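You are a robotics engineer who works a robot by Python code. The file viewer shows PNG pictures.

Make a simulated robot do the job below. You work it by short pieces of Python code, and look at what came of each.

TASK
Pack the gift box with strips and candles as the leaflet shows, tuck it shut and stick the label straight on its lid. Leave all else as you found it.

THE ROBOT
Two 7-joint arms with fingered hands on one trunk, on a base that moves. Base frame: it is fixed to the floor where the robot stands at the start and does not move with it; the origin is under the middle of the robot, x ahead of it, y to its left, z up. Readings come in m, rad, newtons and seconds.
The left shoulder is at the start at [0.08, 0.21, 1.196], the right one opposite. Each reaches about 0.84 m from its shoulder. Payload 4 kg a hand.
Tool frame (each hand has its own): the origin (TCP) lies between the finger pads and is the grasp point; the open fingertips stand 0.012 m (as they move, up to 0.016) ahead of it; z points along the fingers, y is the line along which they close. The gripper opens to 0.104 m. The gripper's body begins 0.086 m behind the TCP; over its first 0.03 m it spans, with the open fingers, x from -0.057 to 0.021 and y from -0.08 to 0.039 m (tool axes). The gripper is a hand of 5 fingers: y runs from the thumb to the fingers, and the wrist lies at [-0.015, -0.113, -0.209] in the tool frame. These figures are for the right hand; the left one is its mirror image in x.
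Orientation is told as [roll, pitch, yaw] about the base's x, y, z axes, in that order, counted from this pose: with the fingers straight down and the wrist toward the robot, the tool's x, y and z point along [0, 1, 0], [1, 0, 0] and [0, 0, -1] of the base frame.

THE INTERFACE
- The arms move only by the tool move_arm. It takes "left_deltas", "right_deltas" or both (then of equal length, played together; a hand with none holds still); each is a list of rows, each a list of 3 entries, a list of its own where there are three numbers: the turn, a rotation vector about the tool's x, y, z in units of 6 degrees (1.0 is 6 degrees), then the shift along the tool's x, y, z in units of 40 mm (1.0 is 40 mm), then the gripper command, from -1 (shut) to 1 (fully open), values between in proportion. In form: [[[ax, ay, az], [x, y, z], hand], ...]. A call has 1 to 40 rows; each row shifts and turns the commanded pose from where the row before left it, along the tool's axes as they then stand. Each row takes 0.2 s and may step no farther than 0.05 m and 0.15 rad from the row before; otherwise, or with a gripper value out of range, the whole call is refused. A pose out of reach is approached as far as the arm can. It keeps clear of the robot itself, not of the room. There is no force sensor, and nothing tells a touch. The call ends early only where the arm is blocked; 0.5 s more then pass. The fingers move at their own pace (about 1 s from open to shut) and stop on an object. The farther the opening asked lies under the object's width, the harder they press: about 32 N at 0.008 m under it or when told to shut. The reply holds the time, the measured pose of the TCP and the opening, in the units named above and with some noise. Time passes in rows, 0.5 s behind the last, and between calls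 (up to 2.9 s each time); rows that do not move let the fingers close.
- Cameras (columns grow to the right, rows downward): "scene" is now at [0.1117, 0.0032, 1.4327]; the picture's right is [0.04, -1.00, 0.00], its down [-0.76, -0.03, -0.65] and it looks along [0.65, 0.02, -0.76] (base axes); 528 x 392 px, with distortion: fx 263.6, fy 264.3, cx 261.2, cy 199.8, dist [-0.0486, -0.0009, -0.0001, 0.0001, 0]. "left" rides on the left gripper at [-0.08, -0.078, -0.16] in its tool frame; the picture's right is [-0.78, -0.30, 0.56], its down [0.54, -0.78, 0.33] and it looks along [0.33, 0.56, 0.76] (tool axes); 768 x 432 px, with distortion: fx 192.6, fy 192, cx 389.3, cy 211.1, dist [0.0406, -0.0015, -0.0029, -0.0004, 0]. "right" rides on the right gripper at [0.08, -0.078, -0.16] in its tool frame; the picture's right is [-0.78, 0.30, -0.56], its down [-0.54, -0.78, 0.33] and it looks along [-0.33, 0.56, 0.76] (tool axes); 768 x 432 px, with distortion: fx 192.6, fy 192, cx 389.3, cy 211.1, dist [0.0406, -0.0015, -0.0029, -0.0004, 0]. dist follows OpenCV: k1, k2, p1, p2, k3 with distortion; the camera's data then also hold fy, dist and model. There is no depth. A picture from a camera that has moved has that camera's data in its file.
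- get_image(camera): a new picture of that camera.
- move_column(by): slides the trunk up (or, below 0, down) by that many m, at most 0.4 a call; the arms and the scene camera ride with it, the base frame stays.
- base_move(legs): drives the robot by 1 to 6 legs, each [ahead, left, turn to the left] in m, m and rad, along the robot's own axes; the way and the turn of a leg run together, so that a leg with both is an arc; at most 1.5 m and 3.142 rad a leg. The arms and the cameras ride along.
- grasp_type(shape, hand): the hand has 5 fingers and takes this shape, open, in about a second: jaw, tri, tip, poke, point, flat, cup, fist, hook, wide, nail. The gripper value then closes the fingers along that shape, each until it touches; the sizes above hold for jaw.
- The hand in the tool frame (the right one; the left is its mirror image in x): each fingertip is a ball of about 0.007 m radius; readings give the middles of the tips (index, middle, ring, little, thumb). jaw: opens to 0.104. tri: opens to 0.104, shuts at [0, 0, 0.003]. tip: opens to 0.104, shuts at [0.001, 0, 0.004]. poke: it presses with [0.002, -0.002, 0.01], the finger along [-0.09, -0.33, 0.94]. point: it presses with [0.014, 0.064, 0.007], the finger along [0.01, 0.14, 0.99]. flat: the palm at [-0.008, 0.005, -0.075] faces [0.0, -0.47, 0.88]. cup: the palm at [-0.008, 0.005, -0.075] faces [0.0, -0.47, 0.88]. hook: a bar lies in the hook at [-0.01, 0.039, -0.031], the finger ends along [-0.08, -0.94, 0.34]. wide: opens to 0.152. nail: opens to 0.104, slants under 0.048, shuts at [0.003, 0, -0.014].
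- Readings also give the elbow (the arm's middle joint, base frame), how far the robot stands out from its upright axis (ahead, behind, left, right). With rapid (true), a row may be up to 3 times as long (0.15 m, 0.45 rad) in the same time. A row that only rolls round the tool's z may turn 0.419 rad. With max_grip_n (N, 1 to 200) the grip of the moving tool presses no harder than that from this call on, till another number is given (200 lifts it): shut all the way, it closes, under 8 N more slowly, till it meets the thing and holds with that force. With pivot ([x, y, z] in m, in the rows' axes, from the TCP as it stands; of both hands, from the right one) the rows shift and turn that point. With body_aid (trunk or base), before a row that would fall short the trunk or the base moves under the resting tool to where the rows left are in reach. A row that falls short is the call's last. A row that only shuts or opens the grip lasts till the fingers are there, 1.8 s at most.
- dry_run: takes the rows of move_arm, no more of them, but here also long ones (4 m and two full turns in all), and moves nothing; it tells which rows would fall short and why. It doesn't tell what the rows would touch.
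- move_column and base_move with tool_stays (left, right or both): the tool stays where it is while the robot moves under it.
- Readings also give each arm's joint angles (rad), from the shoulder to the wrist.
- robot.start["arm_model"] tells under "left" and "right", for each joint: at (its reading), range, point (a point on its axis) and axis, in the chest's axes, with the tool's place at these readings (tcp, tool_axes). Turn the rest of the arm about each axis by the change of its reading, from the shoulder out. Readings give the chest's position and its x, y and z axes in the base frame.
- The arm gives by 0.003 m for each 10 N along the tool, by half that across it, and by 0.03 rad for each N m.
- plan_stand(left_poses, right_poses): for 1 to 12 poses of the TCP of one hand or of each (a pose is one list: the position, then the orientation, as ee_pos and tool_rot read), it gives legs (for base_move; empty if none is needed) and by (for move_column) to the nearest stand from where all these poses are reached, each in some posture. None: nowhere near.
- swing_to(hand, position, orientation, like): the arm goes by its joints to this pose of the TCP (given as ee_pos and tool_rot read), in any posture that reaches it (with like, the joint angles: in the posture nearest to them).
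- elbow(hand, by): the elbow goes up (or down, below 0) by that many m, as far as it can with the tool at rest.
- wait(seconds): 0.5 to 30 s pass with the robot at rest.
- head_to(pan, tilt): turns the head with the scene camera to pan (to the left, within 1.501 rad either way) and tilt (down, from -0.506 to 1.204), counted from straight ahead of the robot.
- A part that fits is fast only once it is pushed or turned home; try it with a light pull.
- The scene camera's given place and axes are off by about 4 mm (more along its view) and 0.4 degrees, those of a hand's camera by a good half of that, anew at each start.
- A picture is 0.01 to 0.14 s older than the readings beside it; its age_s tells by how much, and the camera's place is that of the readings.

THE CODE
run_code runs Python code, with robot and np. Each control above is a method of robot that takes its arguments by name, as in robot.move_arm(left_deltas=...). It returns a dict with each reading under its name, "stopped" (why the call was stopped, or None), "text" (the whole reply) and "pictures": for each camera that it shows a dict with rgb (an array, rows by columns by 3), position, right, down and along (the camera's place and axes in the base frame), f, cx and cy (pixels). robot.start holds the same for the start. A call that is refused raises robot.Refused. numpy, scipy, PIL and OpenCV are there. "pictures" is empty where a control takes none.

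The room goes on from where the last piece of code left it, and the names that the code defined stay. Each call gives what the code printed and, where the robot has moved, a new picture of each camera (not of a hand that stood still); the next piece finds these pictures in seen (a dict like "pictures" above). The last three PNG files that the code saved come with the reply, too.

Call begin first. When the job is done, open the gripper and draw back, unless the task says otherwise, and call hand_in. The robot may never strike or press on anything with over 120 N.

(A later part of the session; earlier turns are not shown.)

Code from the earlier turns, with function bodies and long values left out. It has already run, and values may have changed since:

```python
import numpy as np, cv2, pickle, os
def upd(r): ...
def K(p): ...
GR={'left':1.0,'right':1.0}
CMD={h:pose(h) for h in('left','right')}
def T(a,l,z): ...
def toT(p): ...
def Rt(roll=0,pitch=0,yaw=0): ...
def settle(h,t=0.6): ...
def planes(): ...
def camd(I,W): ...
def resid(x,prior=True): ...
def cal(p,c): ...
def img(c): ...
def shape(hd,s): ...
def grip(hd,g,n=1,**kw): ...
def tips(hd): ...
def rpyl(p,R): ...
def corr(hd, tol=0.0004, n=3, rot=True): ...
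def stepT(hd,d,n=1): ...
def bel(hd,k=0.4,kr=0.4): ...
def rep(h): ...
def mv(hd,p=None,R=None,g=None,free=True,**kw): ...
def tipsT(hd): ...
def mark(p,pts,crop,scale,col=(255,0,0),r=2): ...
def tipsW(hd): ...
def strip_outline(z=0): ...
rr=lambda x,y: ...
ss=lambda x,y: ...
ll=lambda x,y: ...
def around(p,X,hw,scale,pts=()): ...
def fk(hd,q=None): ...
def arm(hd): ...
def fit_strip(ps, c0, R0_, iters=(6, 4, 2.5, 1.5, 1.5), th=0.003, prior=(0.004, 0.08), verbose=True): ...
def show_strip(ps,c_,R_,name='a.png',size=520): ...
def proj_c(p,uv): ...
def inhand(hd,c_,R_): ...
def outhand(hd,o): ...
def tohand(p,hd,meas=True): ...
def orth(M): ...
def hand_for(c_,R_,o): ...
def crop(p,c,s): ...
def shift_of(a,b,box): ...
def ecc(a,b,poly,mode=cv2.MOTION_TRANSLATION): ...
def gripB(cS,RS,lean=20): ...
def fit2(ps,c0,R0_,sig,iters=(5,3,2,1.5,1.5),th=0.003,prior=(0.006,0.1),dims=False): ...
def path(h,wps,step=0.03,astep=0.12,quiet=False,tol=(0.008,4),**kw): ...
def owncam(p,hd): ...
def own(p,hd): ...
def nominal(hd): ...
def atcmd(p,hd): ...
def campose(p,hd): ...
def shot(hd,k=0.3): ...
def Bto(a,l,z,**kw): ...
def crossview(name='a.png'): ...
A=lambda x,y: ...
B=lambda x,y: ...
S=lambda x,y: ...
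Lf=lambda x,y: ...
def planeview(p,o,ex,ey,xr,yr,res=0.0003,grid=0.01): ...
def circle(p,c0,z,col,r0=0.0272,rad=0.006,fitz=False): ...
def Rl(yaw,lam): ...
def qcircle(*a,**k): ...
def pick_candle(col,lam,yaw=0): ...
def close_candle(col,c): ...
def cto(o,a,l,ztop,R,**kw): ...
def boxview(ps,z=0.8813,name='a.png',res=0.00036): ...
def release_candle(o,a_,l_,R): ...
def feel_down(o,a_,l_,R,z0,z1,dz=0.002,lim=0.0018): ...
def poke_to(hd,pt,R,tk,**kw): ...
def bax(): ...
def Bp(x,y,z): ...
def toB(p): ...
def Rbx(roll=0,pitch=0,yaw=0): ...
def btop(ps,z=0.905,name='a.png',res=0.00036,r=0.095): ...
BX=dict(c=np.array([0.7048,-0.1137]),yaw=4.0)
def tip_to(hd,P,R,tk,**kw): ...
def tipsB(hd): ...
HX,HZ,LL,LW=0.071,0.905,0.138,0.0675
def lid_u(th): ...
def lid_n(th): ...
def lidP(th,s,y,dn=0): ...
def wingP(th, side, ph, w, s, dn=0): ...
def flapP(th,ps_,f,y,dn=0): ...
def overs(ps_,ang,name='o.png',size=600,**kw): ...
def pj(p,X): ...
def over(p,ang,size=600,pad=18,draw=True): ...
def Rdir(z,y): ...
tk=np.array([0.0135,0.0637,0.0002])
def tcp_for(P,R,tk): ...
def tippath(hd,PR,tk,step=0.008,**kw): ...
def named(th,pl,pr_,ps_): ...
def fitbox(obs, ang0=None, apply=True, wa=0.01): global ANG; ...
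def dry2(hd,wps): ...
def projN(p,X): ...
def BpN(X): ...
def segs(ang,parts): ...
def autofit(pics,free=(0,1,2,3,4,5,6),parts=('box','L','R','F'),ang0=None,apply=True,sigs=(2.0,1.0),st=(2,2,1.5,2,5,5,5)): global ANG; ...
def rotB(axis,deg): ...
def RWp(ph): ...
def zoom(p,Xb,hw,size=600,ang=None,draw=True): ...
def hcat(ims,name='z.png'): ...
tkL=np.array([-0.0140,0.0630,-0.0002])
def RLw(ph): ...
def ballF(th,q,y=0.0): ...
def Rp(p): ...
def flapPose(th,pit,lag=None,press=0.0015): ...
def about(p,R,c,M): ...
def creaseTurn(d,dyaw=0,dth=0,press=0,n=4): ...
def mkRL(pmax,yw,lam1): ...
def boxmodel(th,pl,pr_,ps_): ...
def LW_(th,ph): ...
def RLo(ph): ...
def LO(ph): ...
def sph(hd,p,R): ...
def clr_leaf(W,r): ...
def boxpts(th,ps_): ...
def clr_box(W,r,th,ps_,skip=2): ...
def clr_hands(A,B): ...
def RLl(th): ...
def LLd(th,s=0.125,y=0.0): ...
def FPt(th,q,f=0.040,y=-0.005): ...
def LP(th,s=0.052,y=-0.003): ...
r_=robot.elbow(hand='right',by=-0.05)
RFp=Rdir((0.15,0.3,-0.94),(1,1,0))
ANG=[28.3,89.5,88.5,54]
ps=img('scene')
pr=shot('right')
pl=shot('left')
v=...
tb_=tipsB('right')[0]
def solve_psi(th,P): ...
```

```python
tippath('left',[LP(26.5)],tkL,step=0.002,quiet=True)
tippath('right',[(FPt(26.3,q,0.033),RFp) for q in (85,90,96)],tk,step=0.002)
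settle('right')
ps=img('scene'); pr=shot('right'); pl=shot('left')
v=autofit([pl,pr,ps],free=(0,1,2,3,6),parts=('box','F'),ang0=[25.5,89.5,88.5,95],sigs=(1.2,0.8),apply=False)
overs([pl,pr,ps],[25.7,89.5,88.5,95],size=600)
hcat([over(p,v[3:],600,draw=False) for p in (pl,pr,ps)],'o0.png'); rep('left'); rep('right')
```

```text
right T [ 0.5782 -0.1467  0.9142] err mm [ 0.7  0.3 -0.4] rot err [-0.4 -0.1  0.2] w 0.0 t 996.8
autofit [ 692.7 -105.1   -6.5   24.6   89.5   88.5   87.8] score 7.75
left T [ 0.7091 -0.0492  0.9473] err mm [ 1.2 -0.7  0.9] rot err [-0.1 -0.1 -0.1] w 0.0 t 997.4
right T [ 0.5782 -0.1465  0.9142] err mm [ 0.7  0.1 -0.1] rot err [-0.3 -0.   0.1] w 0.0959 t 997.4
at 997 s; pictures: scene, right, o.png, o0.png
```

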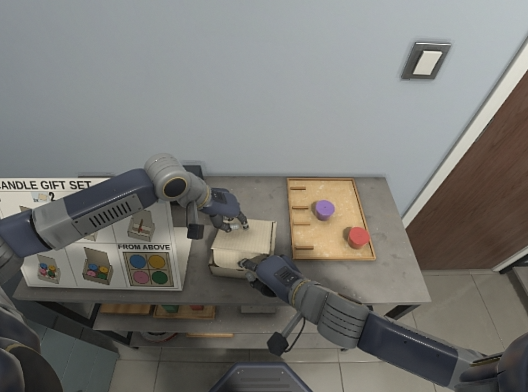

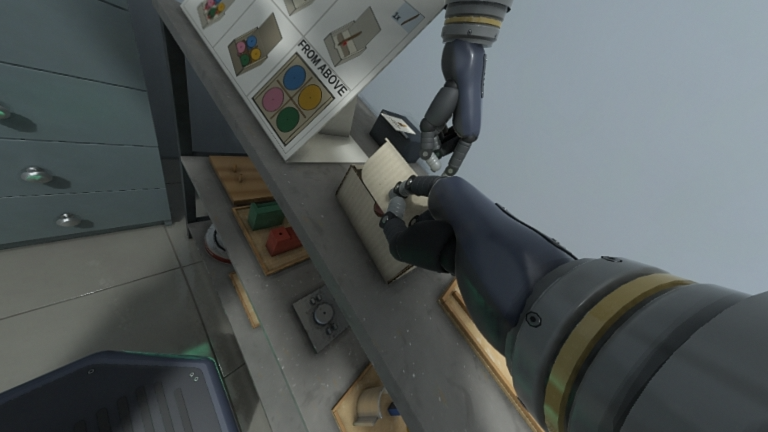

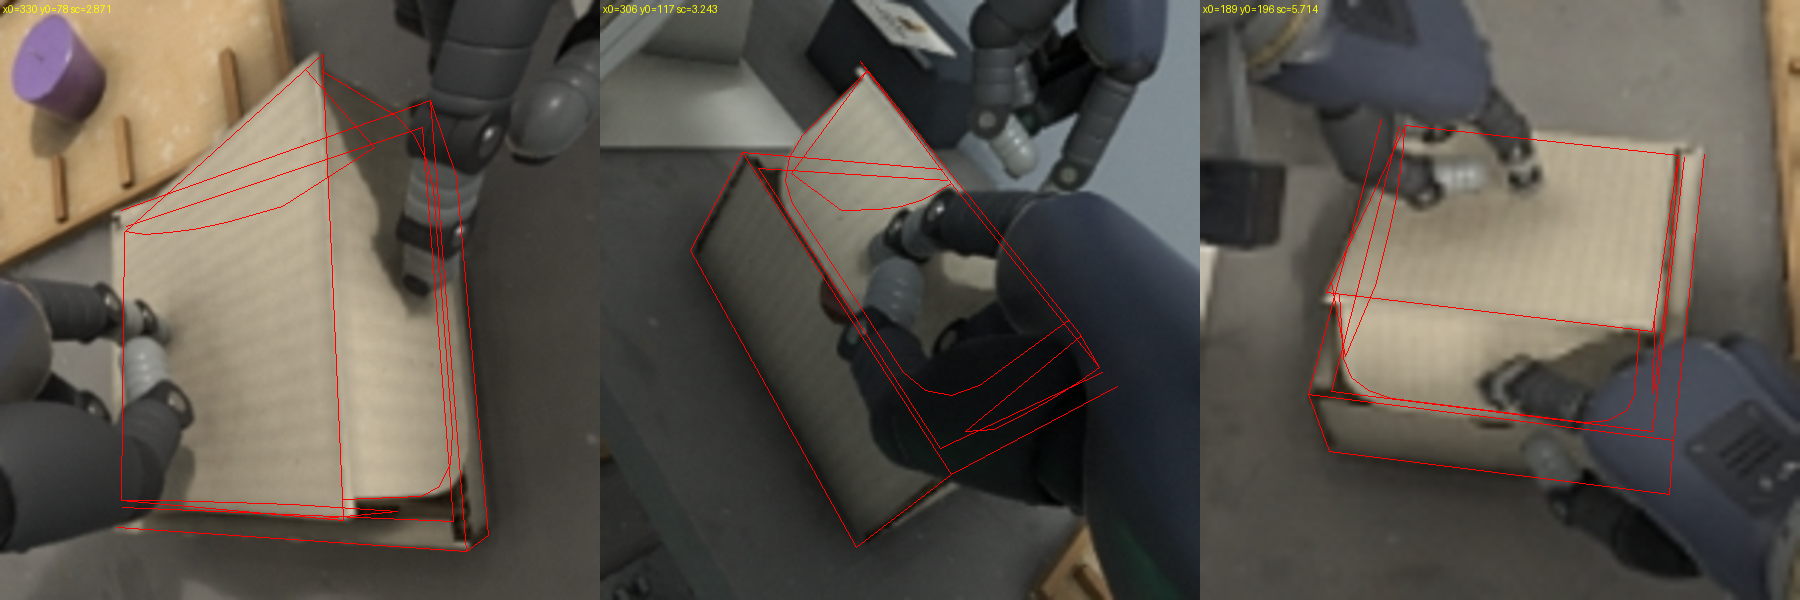

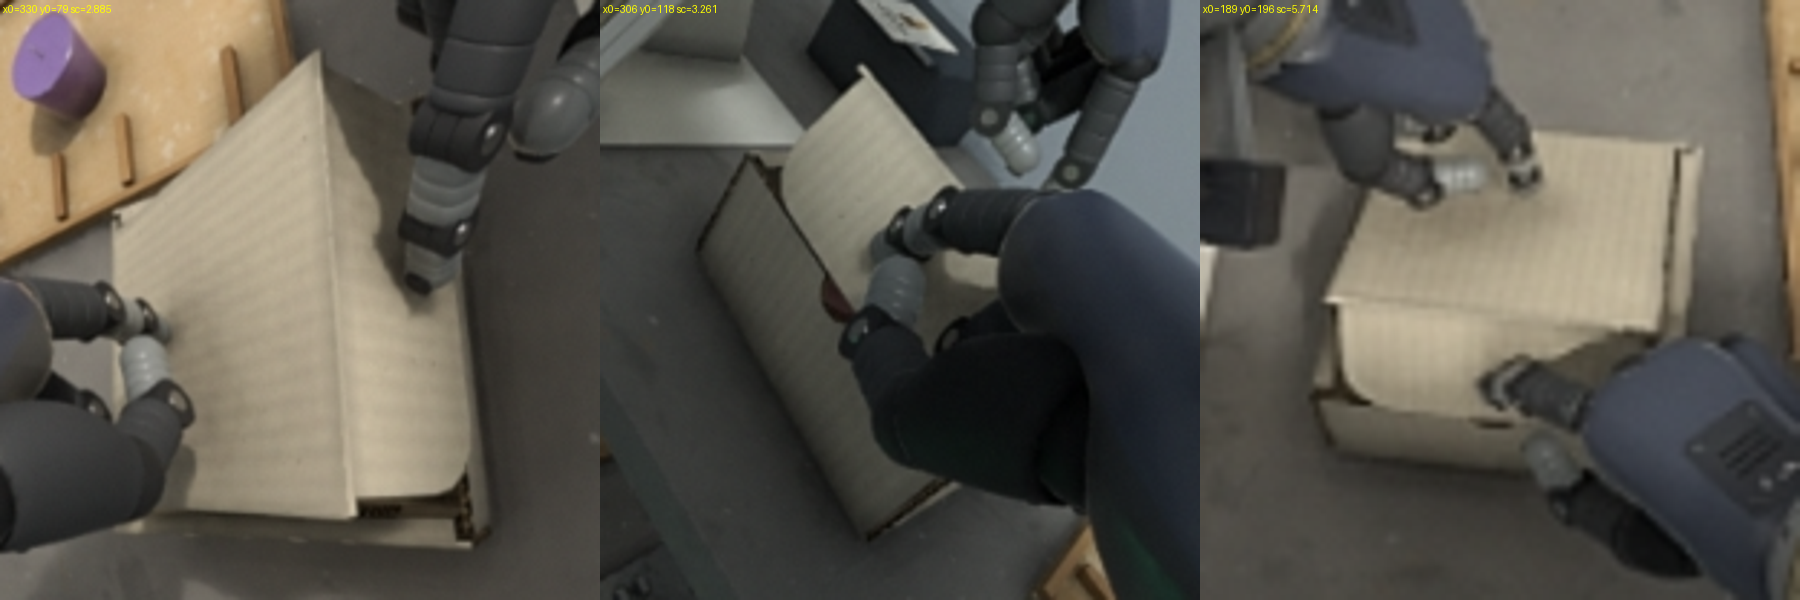

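```python
BX['c']=[0.6927,-0.1051]; BX['yaw']=-6.7
print(tipsB('right')[0], solve_psi(24.6,tipsB('right')[0]), tipsB('left')[0])
tippath('right',[(FPt(25.3,q,0.031),RFp) for q in (96,100,105)],tk,step=0.002)
settle('right')
ps=img('scene'); pr=shot('right'); pl=shot('left')
v=autofit([pl,pr,ps],free=(0,1,2,3,6),parts=('box','F'),ang0=[24.6,89.5,88.5,101],sigs=(1.2,0.8),apply=False)
overs([pl,pr,ps],[24.6,89.5,88.5,102],size=600)
hcat([over(p,v[3:],600,draw=False) for p in (pl,pr,ps)],'o0.png'); rep('left'); rep('right')
```

```text
[-0.0739 -0.0046  0.936 ] (np.float64(92.90506770822816), np.float64(0.02990853999467619)) [ 0.0275 -0.0021  0.9344]
right T [ 0.5834 -0.1467  0.9115] err mm [-0.8  1.4  0. ] rot err [ 0.3 -0.3  0.1] w 0.0 t 999.0
autofit [ 691.8 -105.    -7.5   24.1   89.5   88.5  101.7] score 7.8
left T [ 0.7091 -0.0493  0.9472] err mm [ 1.4 -1.1  0.7] rot err [-0.1 -0.1  0. ] w 0.0961 t 999.6
right T [ 0.5835 -0.1465  0.9115] err mm [-0.4  1.4  0. ] rot err [ 0.2 -0.2  0.1] w 0.0 t 999.6
at 1000 s; pictures: scene, right, left, o.png, o0.png
```

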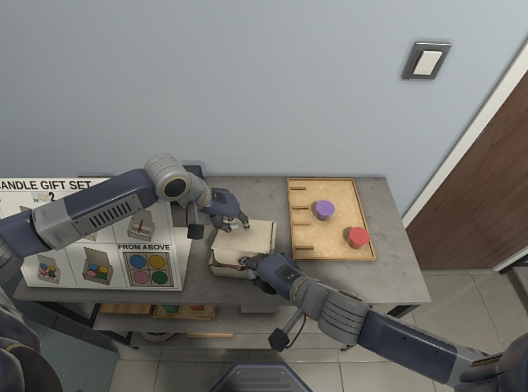

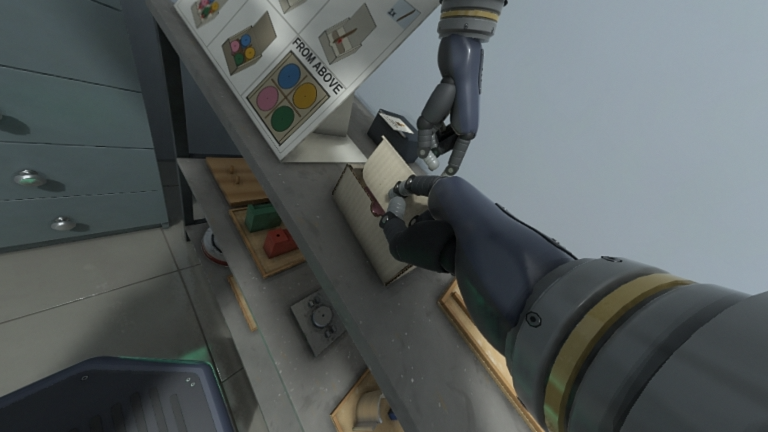

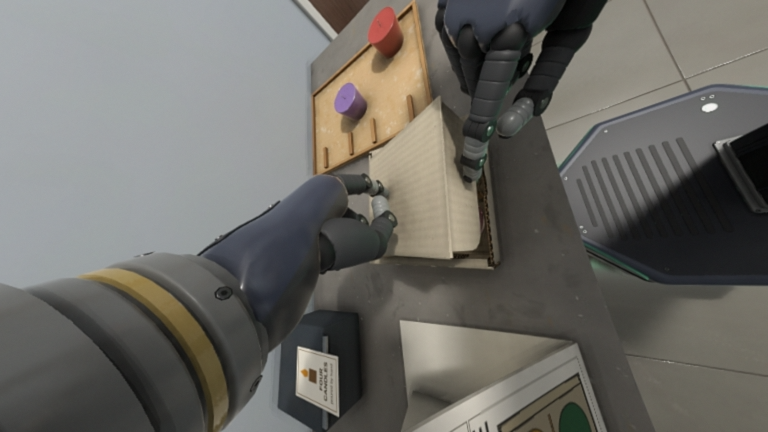

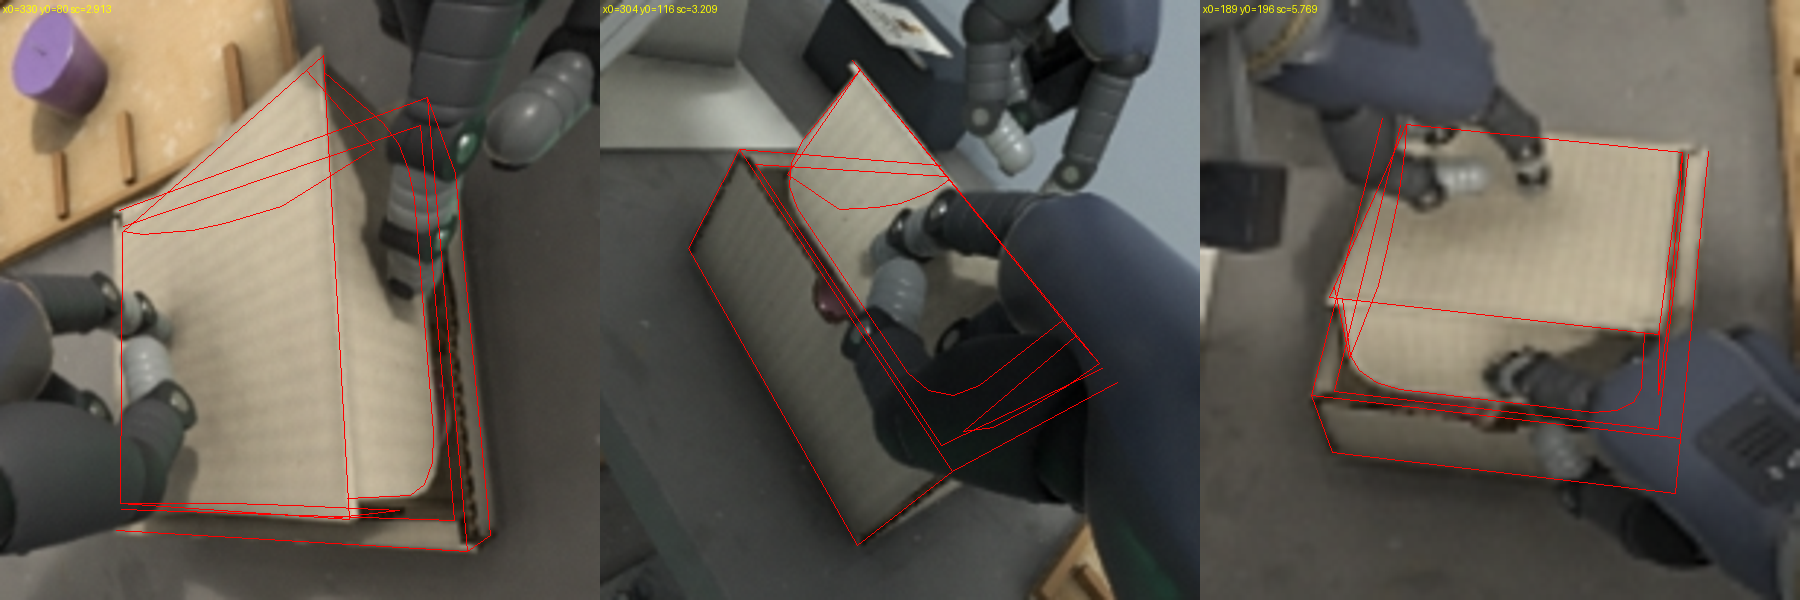

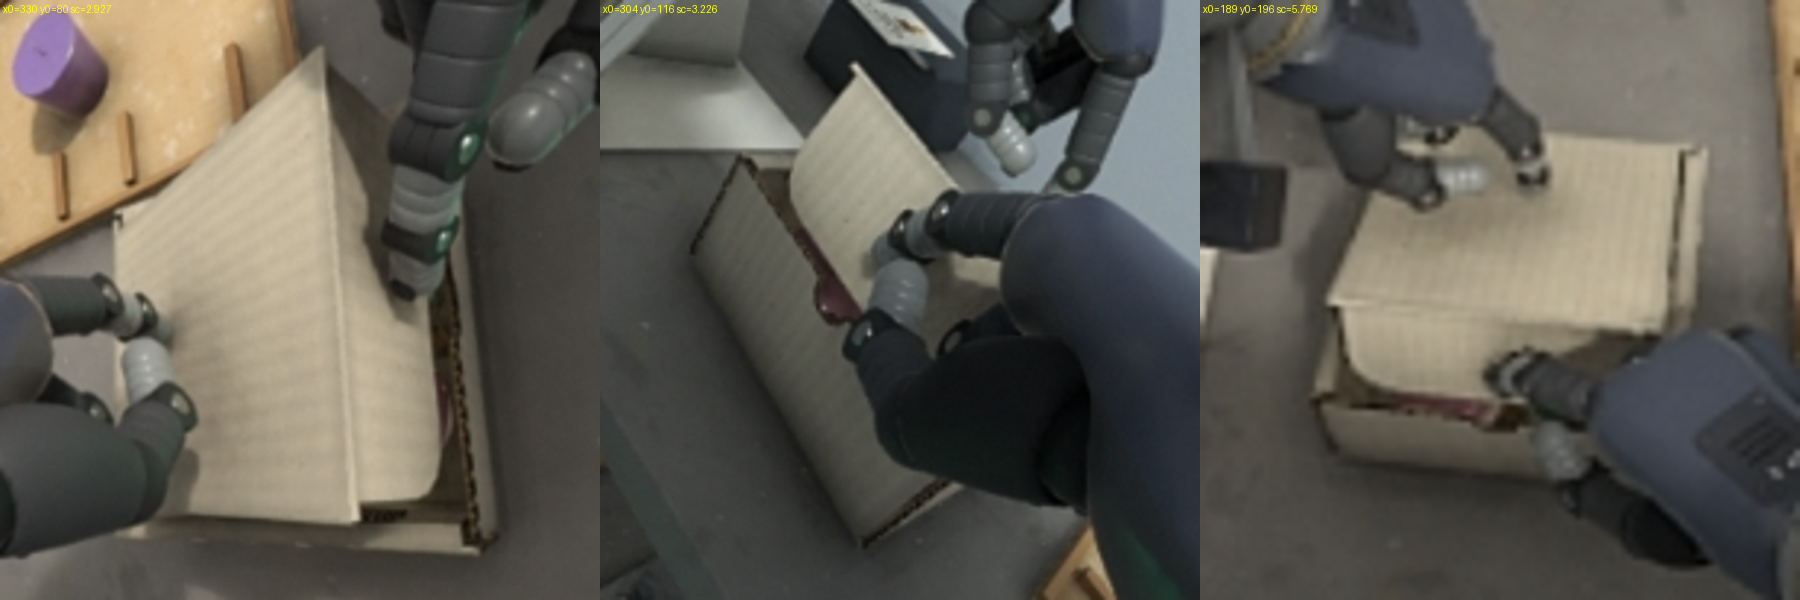

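```python
def both(dl,dr_,step=0.002):
    # lists of world displacement increments for the left and right hand, played together
    L_rows=[];R_rows=[]
    pl_,Rl_=CMD['left']; pr__,Rr_=CMD['right']
    for a1,b1 in zip(dl,dr_):
        n=max(1,int(np.ceil(max(np.linalg.norm(a1),np.linalg.norm(b1))/step)))
        for i in range(n):
            L_rows.append([[0,0,0],list(Rl_.T@a1/n/0.04),float(GR['left'])]); R_rows.append([[0,0,0],list(Rr_.T@b1/n/0.04),float(GR['right'])])
        pl_=pl_+a1; pr__=pr__+b1
    r=robot.move_arm(left_deltas=L_rows,right_deltas=R_rows); upd(r)
    if r['stopped']: print('STOP',r['stopped'])
    CMD['left']=(pl_,Rl_); CMD['right']=(pr__,Rr_); rep('left'); rep('right')
ths=[24.3,22.5,20.5,18.3]; qs=[102,102,101.5,100]
PLs=[LP(t_)[0] for t_ in ths]; PRs=[FPt(t_,q,0.029) for t_,q in zip(ths,qs)]
both(list(np.diff(PLs,axis=0)),list(np.diff(PRs,axis=0)))
settle('right')
ps=img('scene'); pr=shot('right'); pl=shot('left')
v=autofit([pl,pr,ps],free=(0,1,2,3),parts=('box','F'),ang0=[18.3,89.5,88.5,100],sigs=(1.2,0.8),apply=False)
overs([pl,pr,ps],[18.3,89.5,88.5,100],size=600)
hcat([over(p,v[3:],600,draw=False) for p in (pl,pr,ps)],'o0.png'); print(tipsB('right')[0])
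```

```text
left T [ 0.7066 -0.048   0.9413] err mm [ 1.6 -0.1 -0.5] rot err [-0.1 -0.  -0.2] w 0.0961 t 1001.9
right T [ 0.5813 -0.1483  0.8975] err mm [ 0.6 -0.8  0.4] rot err [ 0.1 -0.2 -0.1] w 0.0959 t 1001.9
autofit [ 695.8 -105.3   -6.2   19.4   89.5   88.5  100. ] score 7.51
[-0.0716 -0.0058  0.9188]
at 1002 s; pictures: scene, right, left, o.png, o0.png
```

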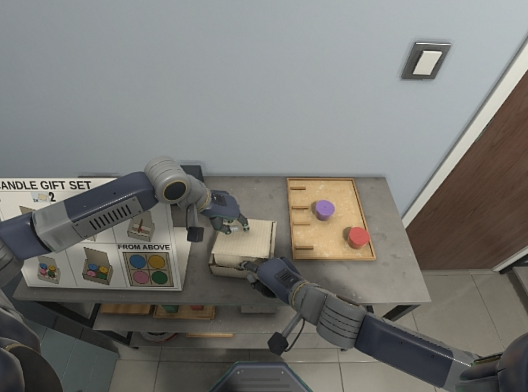

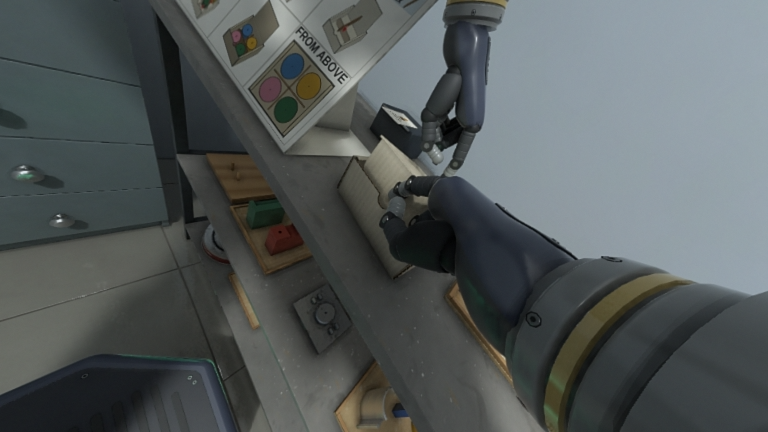

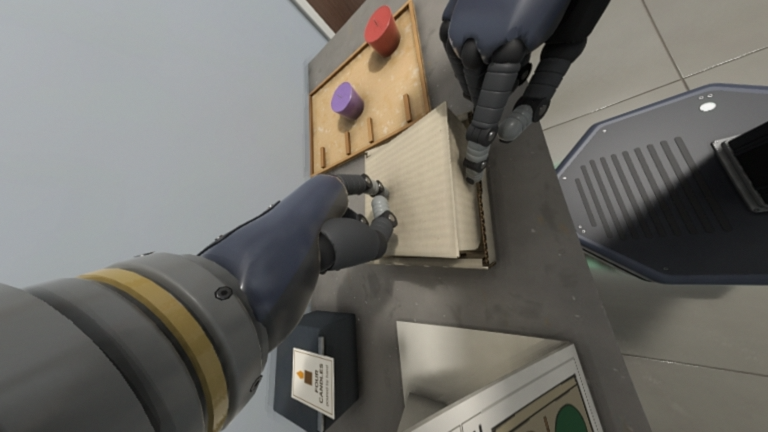

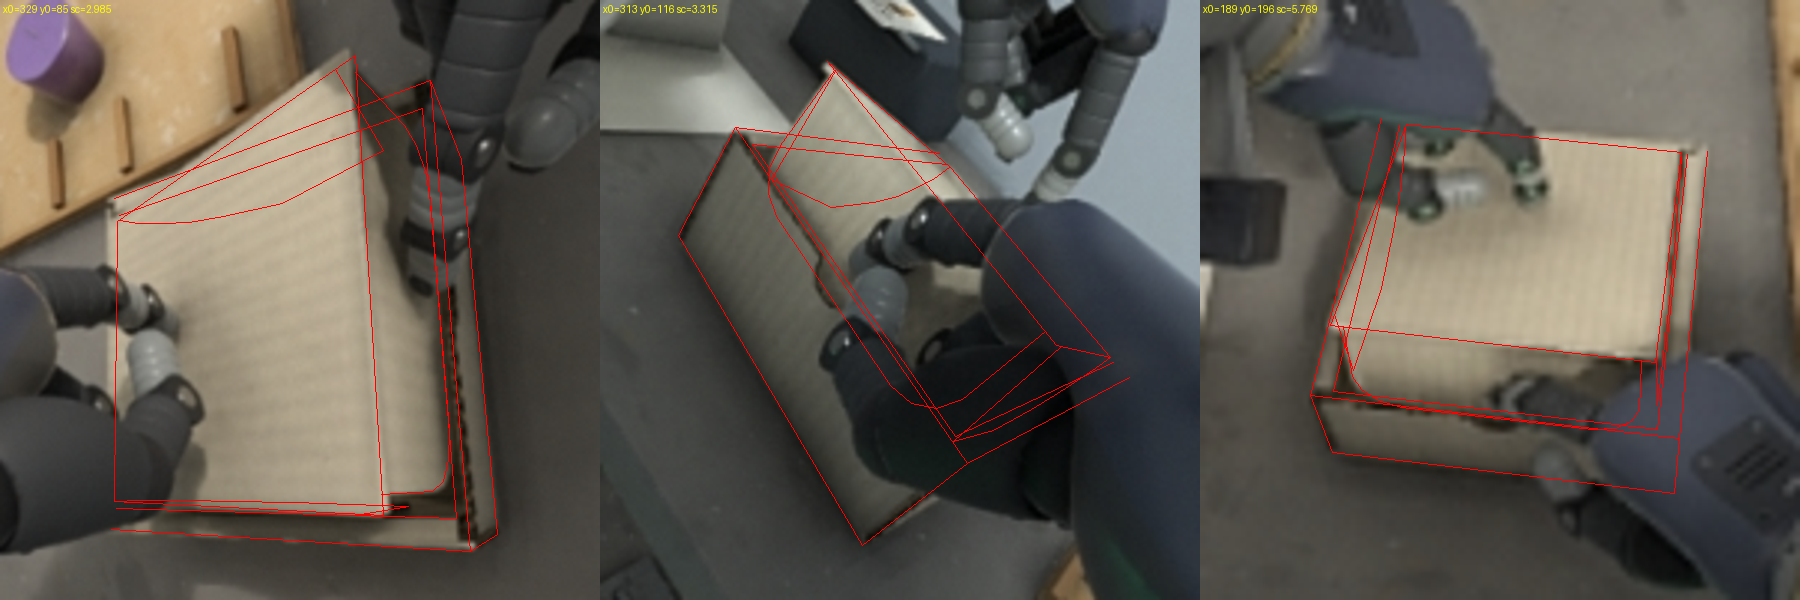

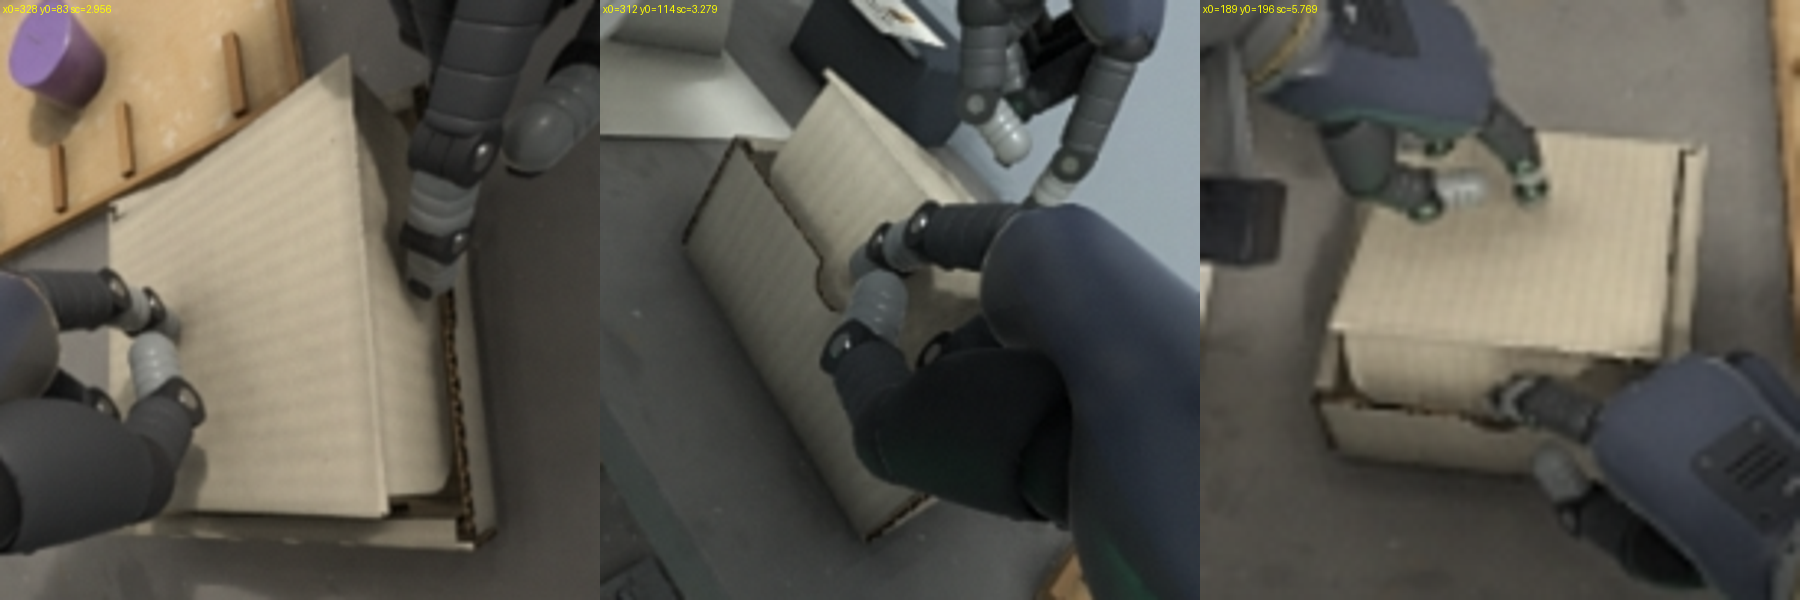

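```python
BX['c']=[0.6935,-0.1052]; BX['yaw']=-6.8
tippath('right',[(Bp(-0.080,-0.005,0.922),RFp),(Bp(-0.088,-0.005,0.935),RFp),(Bp(-0.085,-0.005,0.97),RFp)],tk,step=0.004)
ps0=img('scene')
tippath('left',[LP(t_) for t_ in (16,13.5,11)],tkL,step=0.002)
settle('left')
ps=img('scene'); pr=shot('right'); pl=shot('left')
overs([pl,pr,ps],[11,89.5,88.5,94],size=600)
hcat([over(p,[11,89.5,88.5,94],600,draw=False) for p in (pl,pr,ps)],'o0.png'); rep('left')
```

```text
right T [ 0.5688 -0.1469  0.9468] err mm [ 1.  -0.8 -1.7] rot err [ 0.3  0.3 -0.2] w 0.0959 t 1006.1
left T [ 0.7057 -0.0499  0.9341] err mm [ 1.4 -1.7  0.5] rot err [-0.2 -0.1 -0.2] w 0.0004 t 1007.7
left T [ 0.7057 -0.05    0.934 ] err mm [ 1.4 -1.6  0.2] rot err [-0.1 -0.  -0.2] w 0.0004 t 1008.3
at 1008 s; pictures: scene, right, left, o.png, o0.png
```

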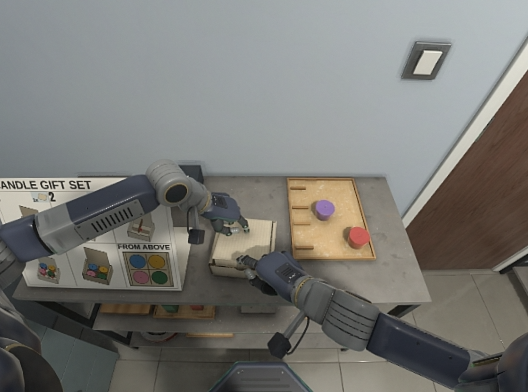

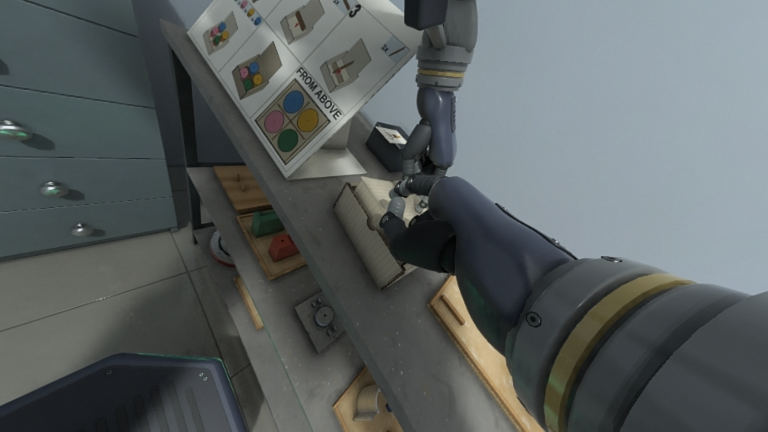

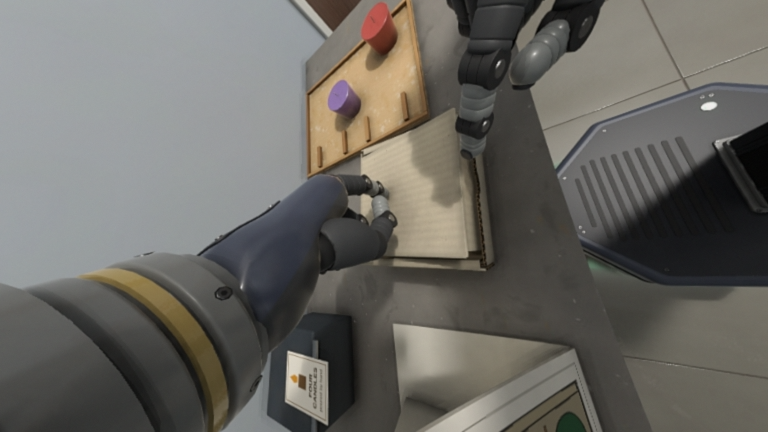

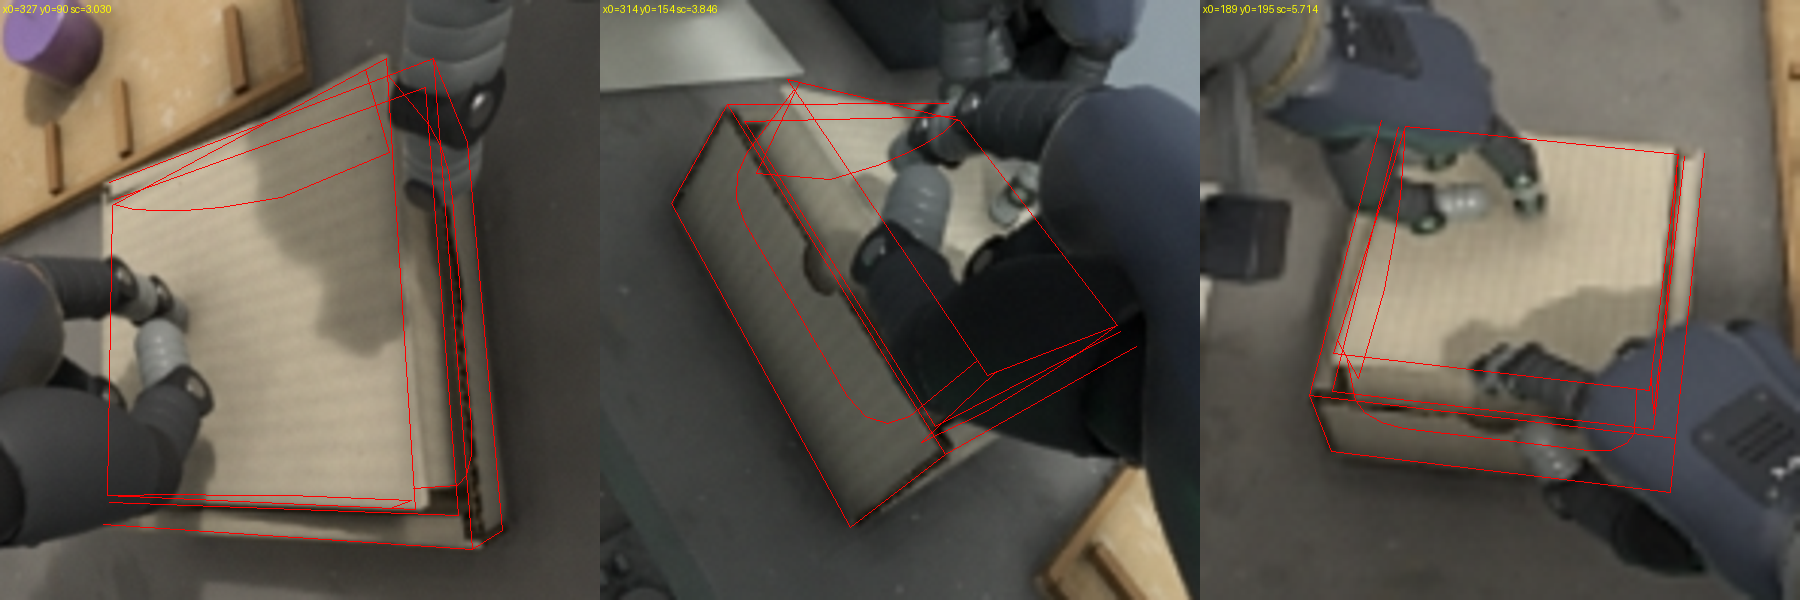

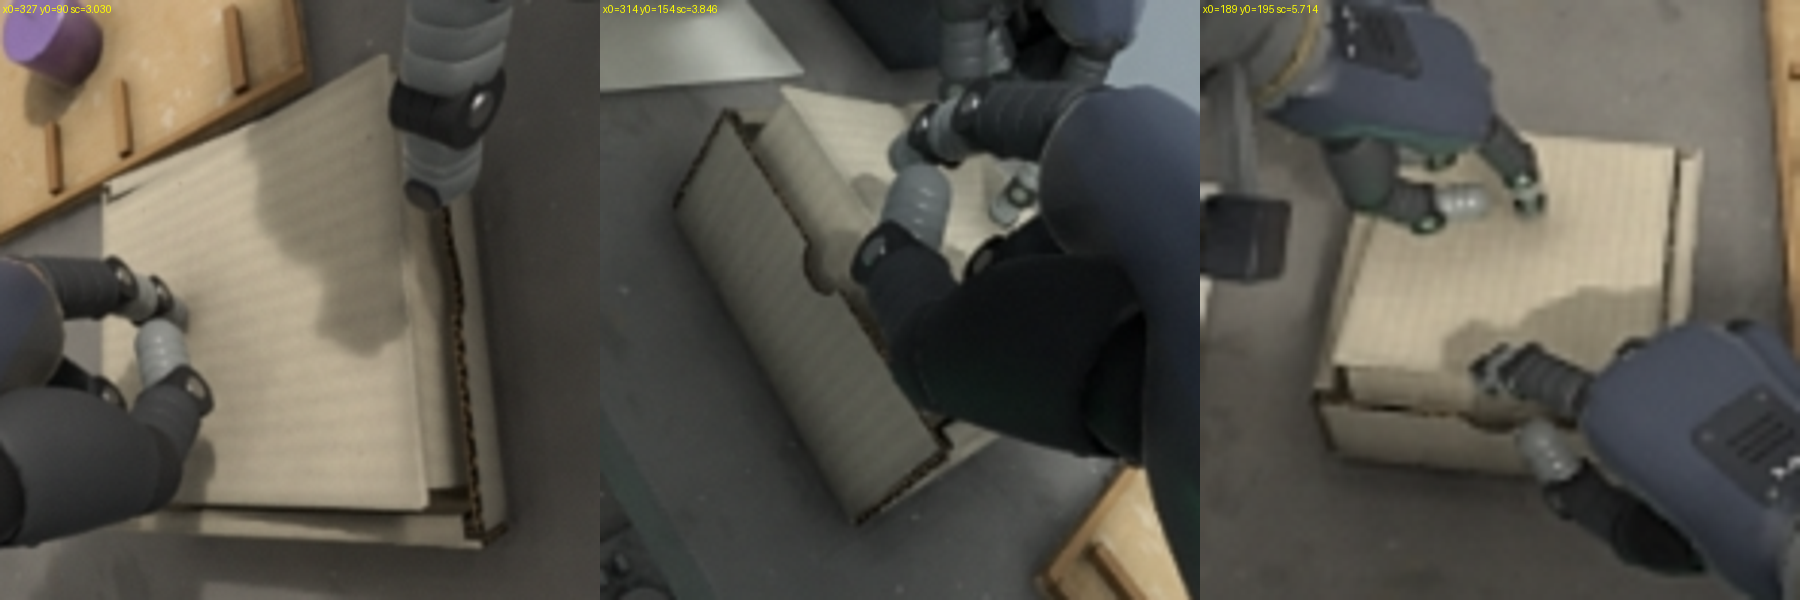

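```python
P,R=LP(11)
tippath('left',[(P+[0,0,0.012],R),(P+[0,0,0.06]+(Bp(0.01,0.02,0)-Bp(0,0,0)),R)],tkL,step=0.008,quiet=True)
ps=img('scene'); ps_free=ps
tippath('right',[(Bp(-0.053,-0.003,0.965),RFp),(Bp(-0.053,-0.003,0.94),RFp),(Bp(-0.054,-0.003,0.918),RFp)],tk,step=0.004)
for z_ in (0.915,0.9125,0.9105,0.909):
    tippath('right',[(Bp(-0.054,-0.003,z_),RFp)],tk,step=0.002,quiet=True); settle('right'); tz=tipsB('right')[0][2]; print(z_,round(tz,4)); rep('right')
    if tz-z_>0.003: break
ps=img('scene'); pr=shot('right'); pl=shot('left')
hcat([over(p,[0,89.5,88.5,90],600,draw=False) for p in (pl,pr,ps)],'o0.png')
hcat([over(p,[9,89.5,88.5,90],500) for p in (ps_free,)],'o1.png')
```

```text
right T [ 0.5992 -0.1474  0.8975] err mm [0.4 0.4 1. ] rot err [-0.2  0.3 -0. ] w 0.0002 t 1015.5
0.915 0.916
right T [ 0.5997 -0.1476  0.8945] err mm [0.9 0.2 1. ] rot err [-0.   0.2 -0. ] w 0.0959 t 1017.0
0.9125 0.9129
right T [ 0.5987 -0.1465  0.8914] err mm [-0.1  1.3  0.4] rot err [-0.   0.3 -0. ] w 0.0 t 1018.5
0.9105 0.9113
right T [ 0.5995 -0.1481  0.8899] err mm [ 0.7 -0.3  0.9] rot err [-0.1  0.3 -0.2] w 0.0 t 1019.8
0.909 0.91
right T [ 0.599  -0.1479  0.8875] err mm [ 0.2 -0.1  0. ] rot err [-0.1  0.3 -0.1] w 0.096 t 1021.1
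at 1021 s; pictures: scene, right, left, o0.png, o1.png
```

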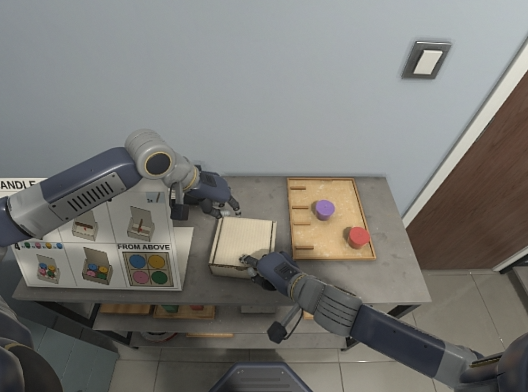

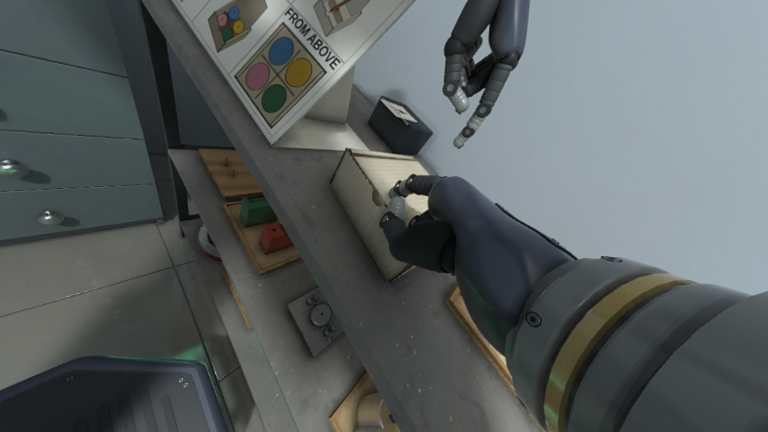

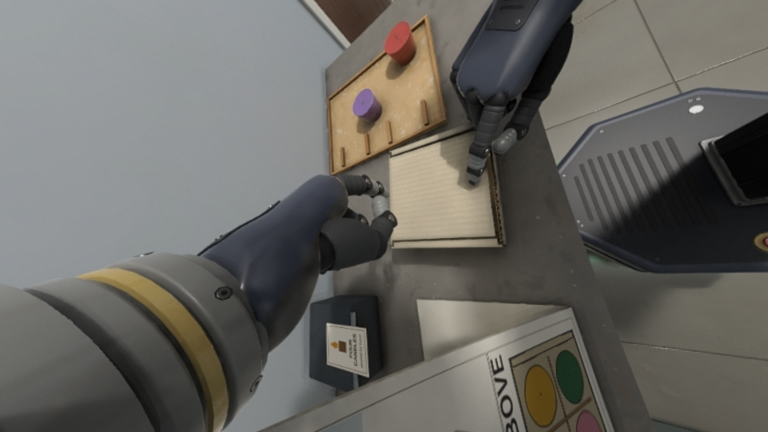

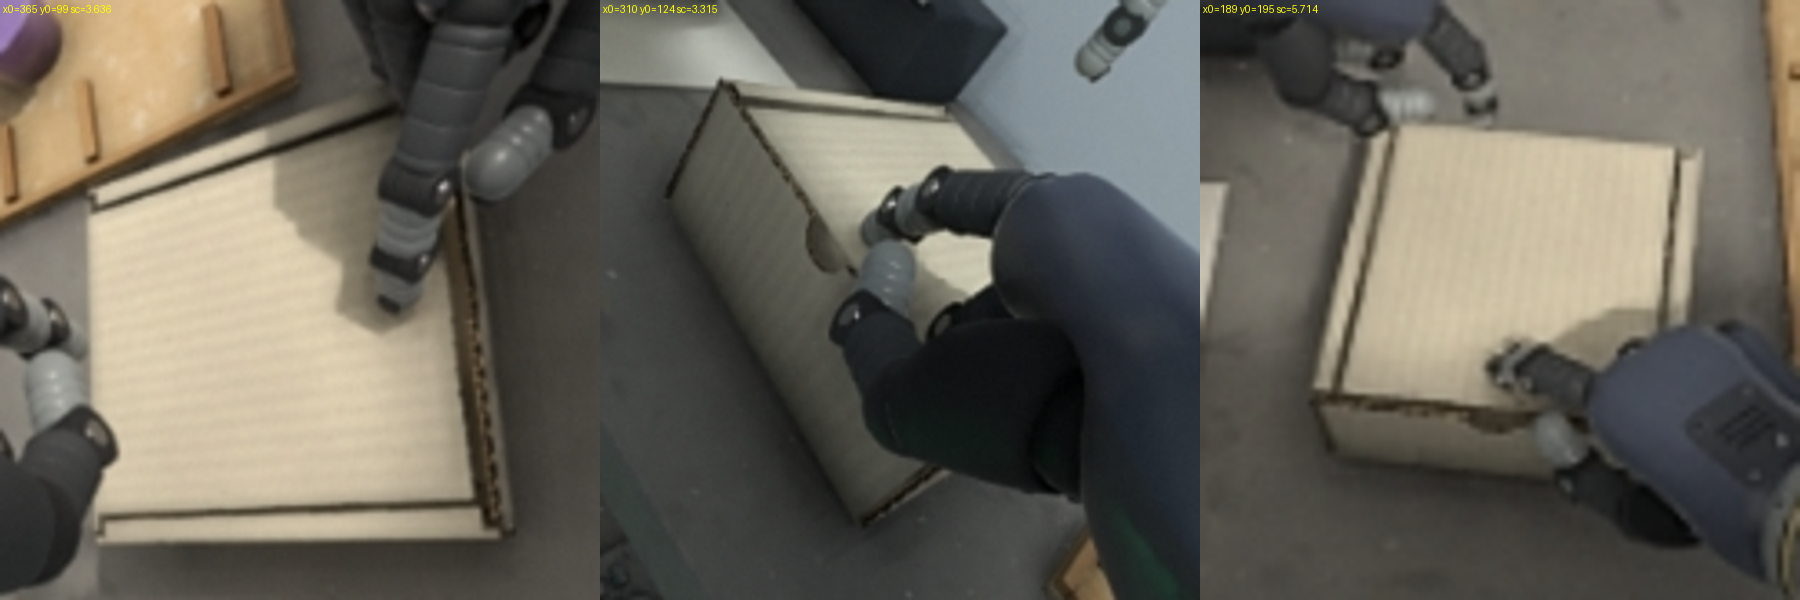

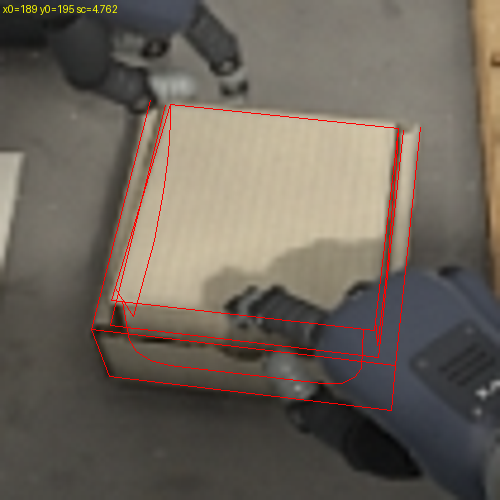

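```python
for z_ in (0.9075,0.906,0.9045,0.903):
    tippath('right',[(Bp(-0.054,-0.003,z_),RFp)],tk,step=0.002,quiet=True); settle('right'); zz=[tipsB('right')[0][2]]
    for i in range(2): settle('right',0.5); zz.append(tipsB('right')[0][2])
    tz=np.mean(zz); print(z_,np.round(zz,4))
    if tz-z_>0.0022: break
pr1=shot('right')
tippath('right',[(Bp(-0.054,-0.003,0.925),RFp)],tk,step=0.004,quiet=True)
tippath('right',[(Bp(-0.045,-0.03,0.97),RFp)],tk,step=0.012,quiet=True)
settle('right',2.0)
ps=img('scene'); pr=shot('right'); pl=shot('left')
hcat([over(p,[0,89.5,88.5,90],600,draw=False) for p in (pr1,pr,ps)],'o0.png')
```

```text
0.9075 [0.9074 0.9071 0.9074]
0.906 [0.9065 0.9066 0.9066]
0.9045 [0.9076 0.908  0.908 ]
at 1033 s; pictures: scene, right, o0.png
```

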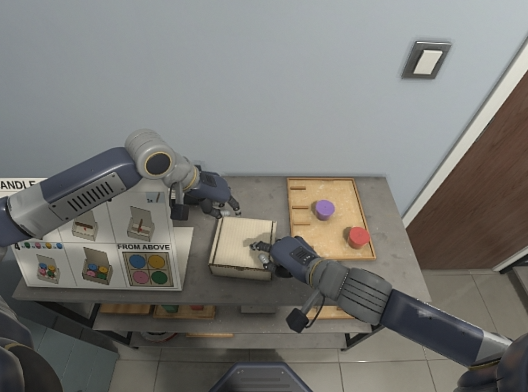

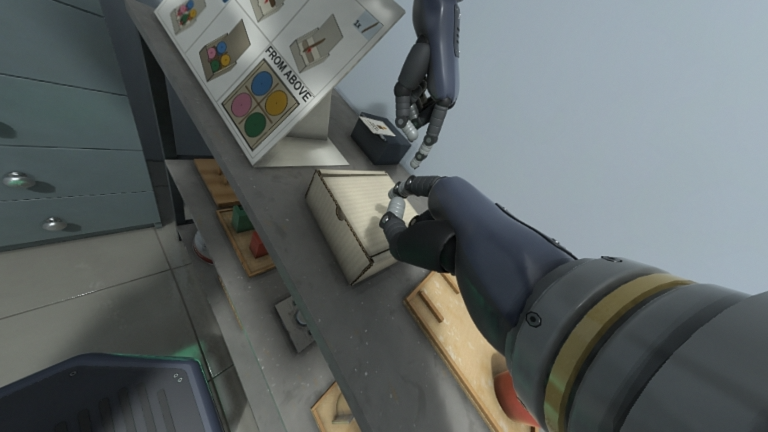

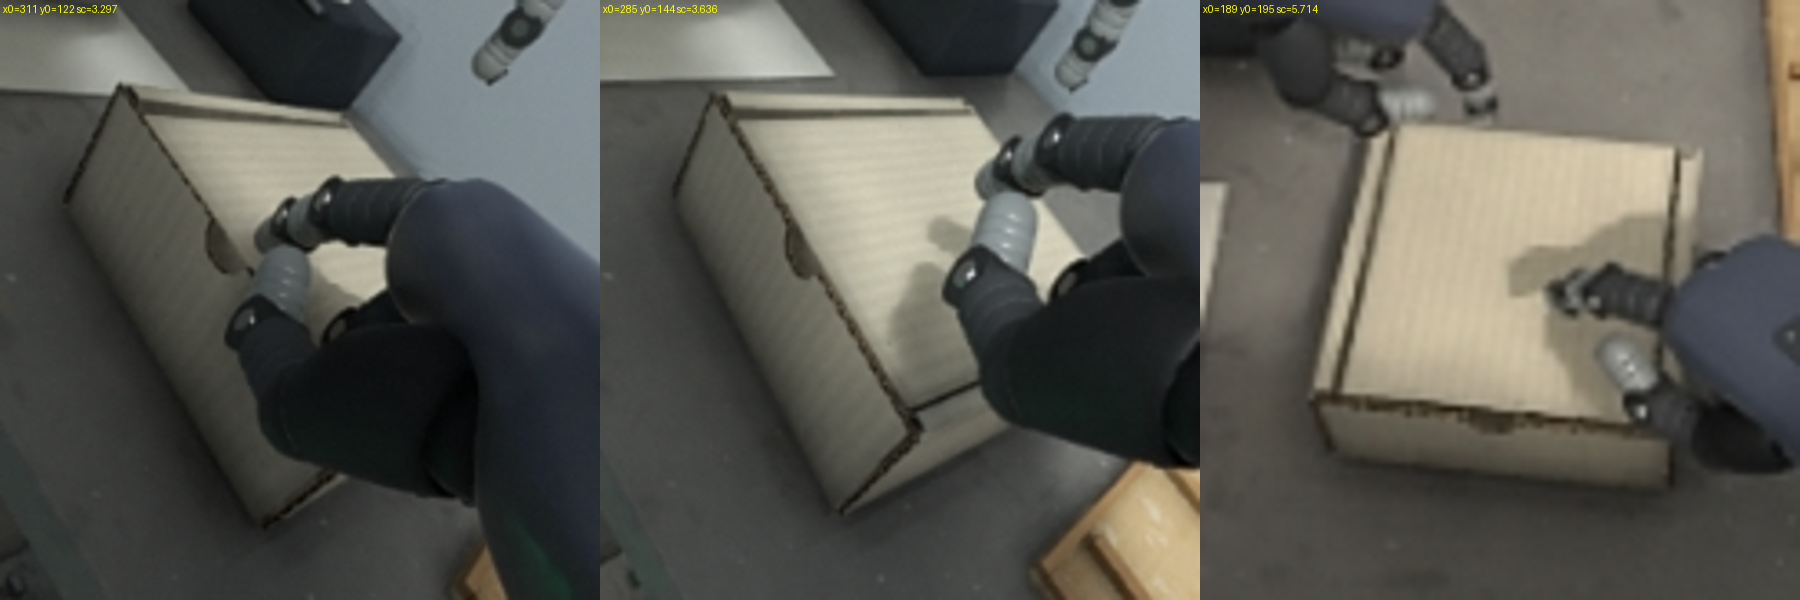

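```python
ANG=[-1.8,89.5,88.5,88]
pl_a=shot('left')
pL,RL=CMD['left']
path('left',[(pL+[0,0,0.12],RL,None,0.03),(T(0.66,0.10,1.19),Rt(yaw=-50),None,0.03)],quiet=True)
R1=Rt(pitch=-15,yaw=15)
wps=[(T(0.72,-0.12,1.02),R1,0),(T(0.84,-0.05,0.97),R1,0)]
dry2('right',wps)
HR=sph('right',wps[-1][0],R1); print(clr_leaf(*HR), np.array([toT(w) for w in HR[0]])[[0,-1,-2]])
path('right',[(p,R,None,0.03) for p,R,g in wps]); settle('right')
V1=shot('right'); arm('right')
```

```text
every row is in reach
0.040494529946439005 [[ 0.8959 -0.021   0.9865]
 [ 0.7065 -0.0029  1.1044]
 [ 0.6318 -0.1213  1.1866]]
right T [ 0.8384 -0.0507  0.9697] err mm [-1.6 -0.7 -0.3] rot err [-0.4  0.1  0.1] w 0.0002 t 1038.9
right q [-0.021, 0.878, -1.103, 1.271, 0.079, -1.096, 0.918] elbow [ 0.55  -0.371  1.087] j6 [ 0.681 -0.107  1.144] j7 [ 0.735 -0.092  1.101]
at 1040 s; pictures: scene, right, left
```

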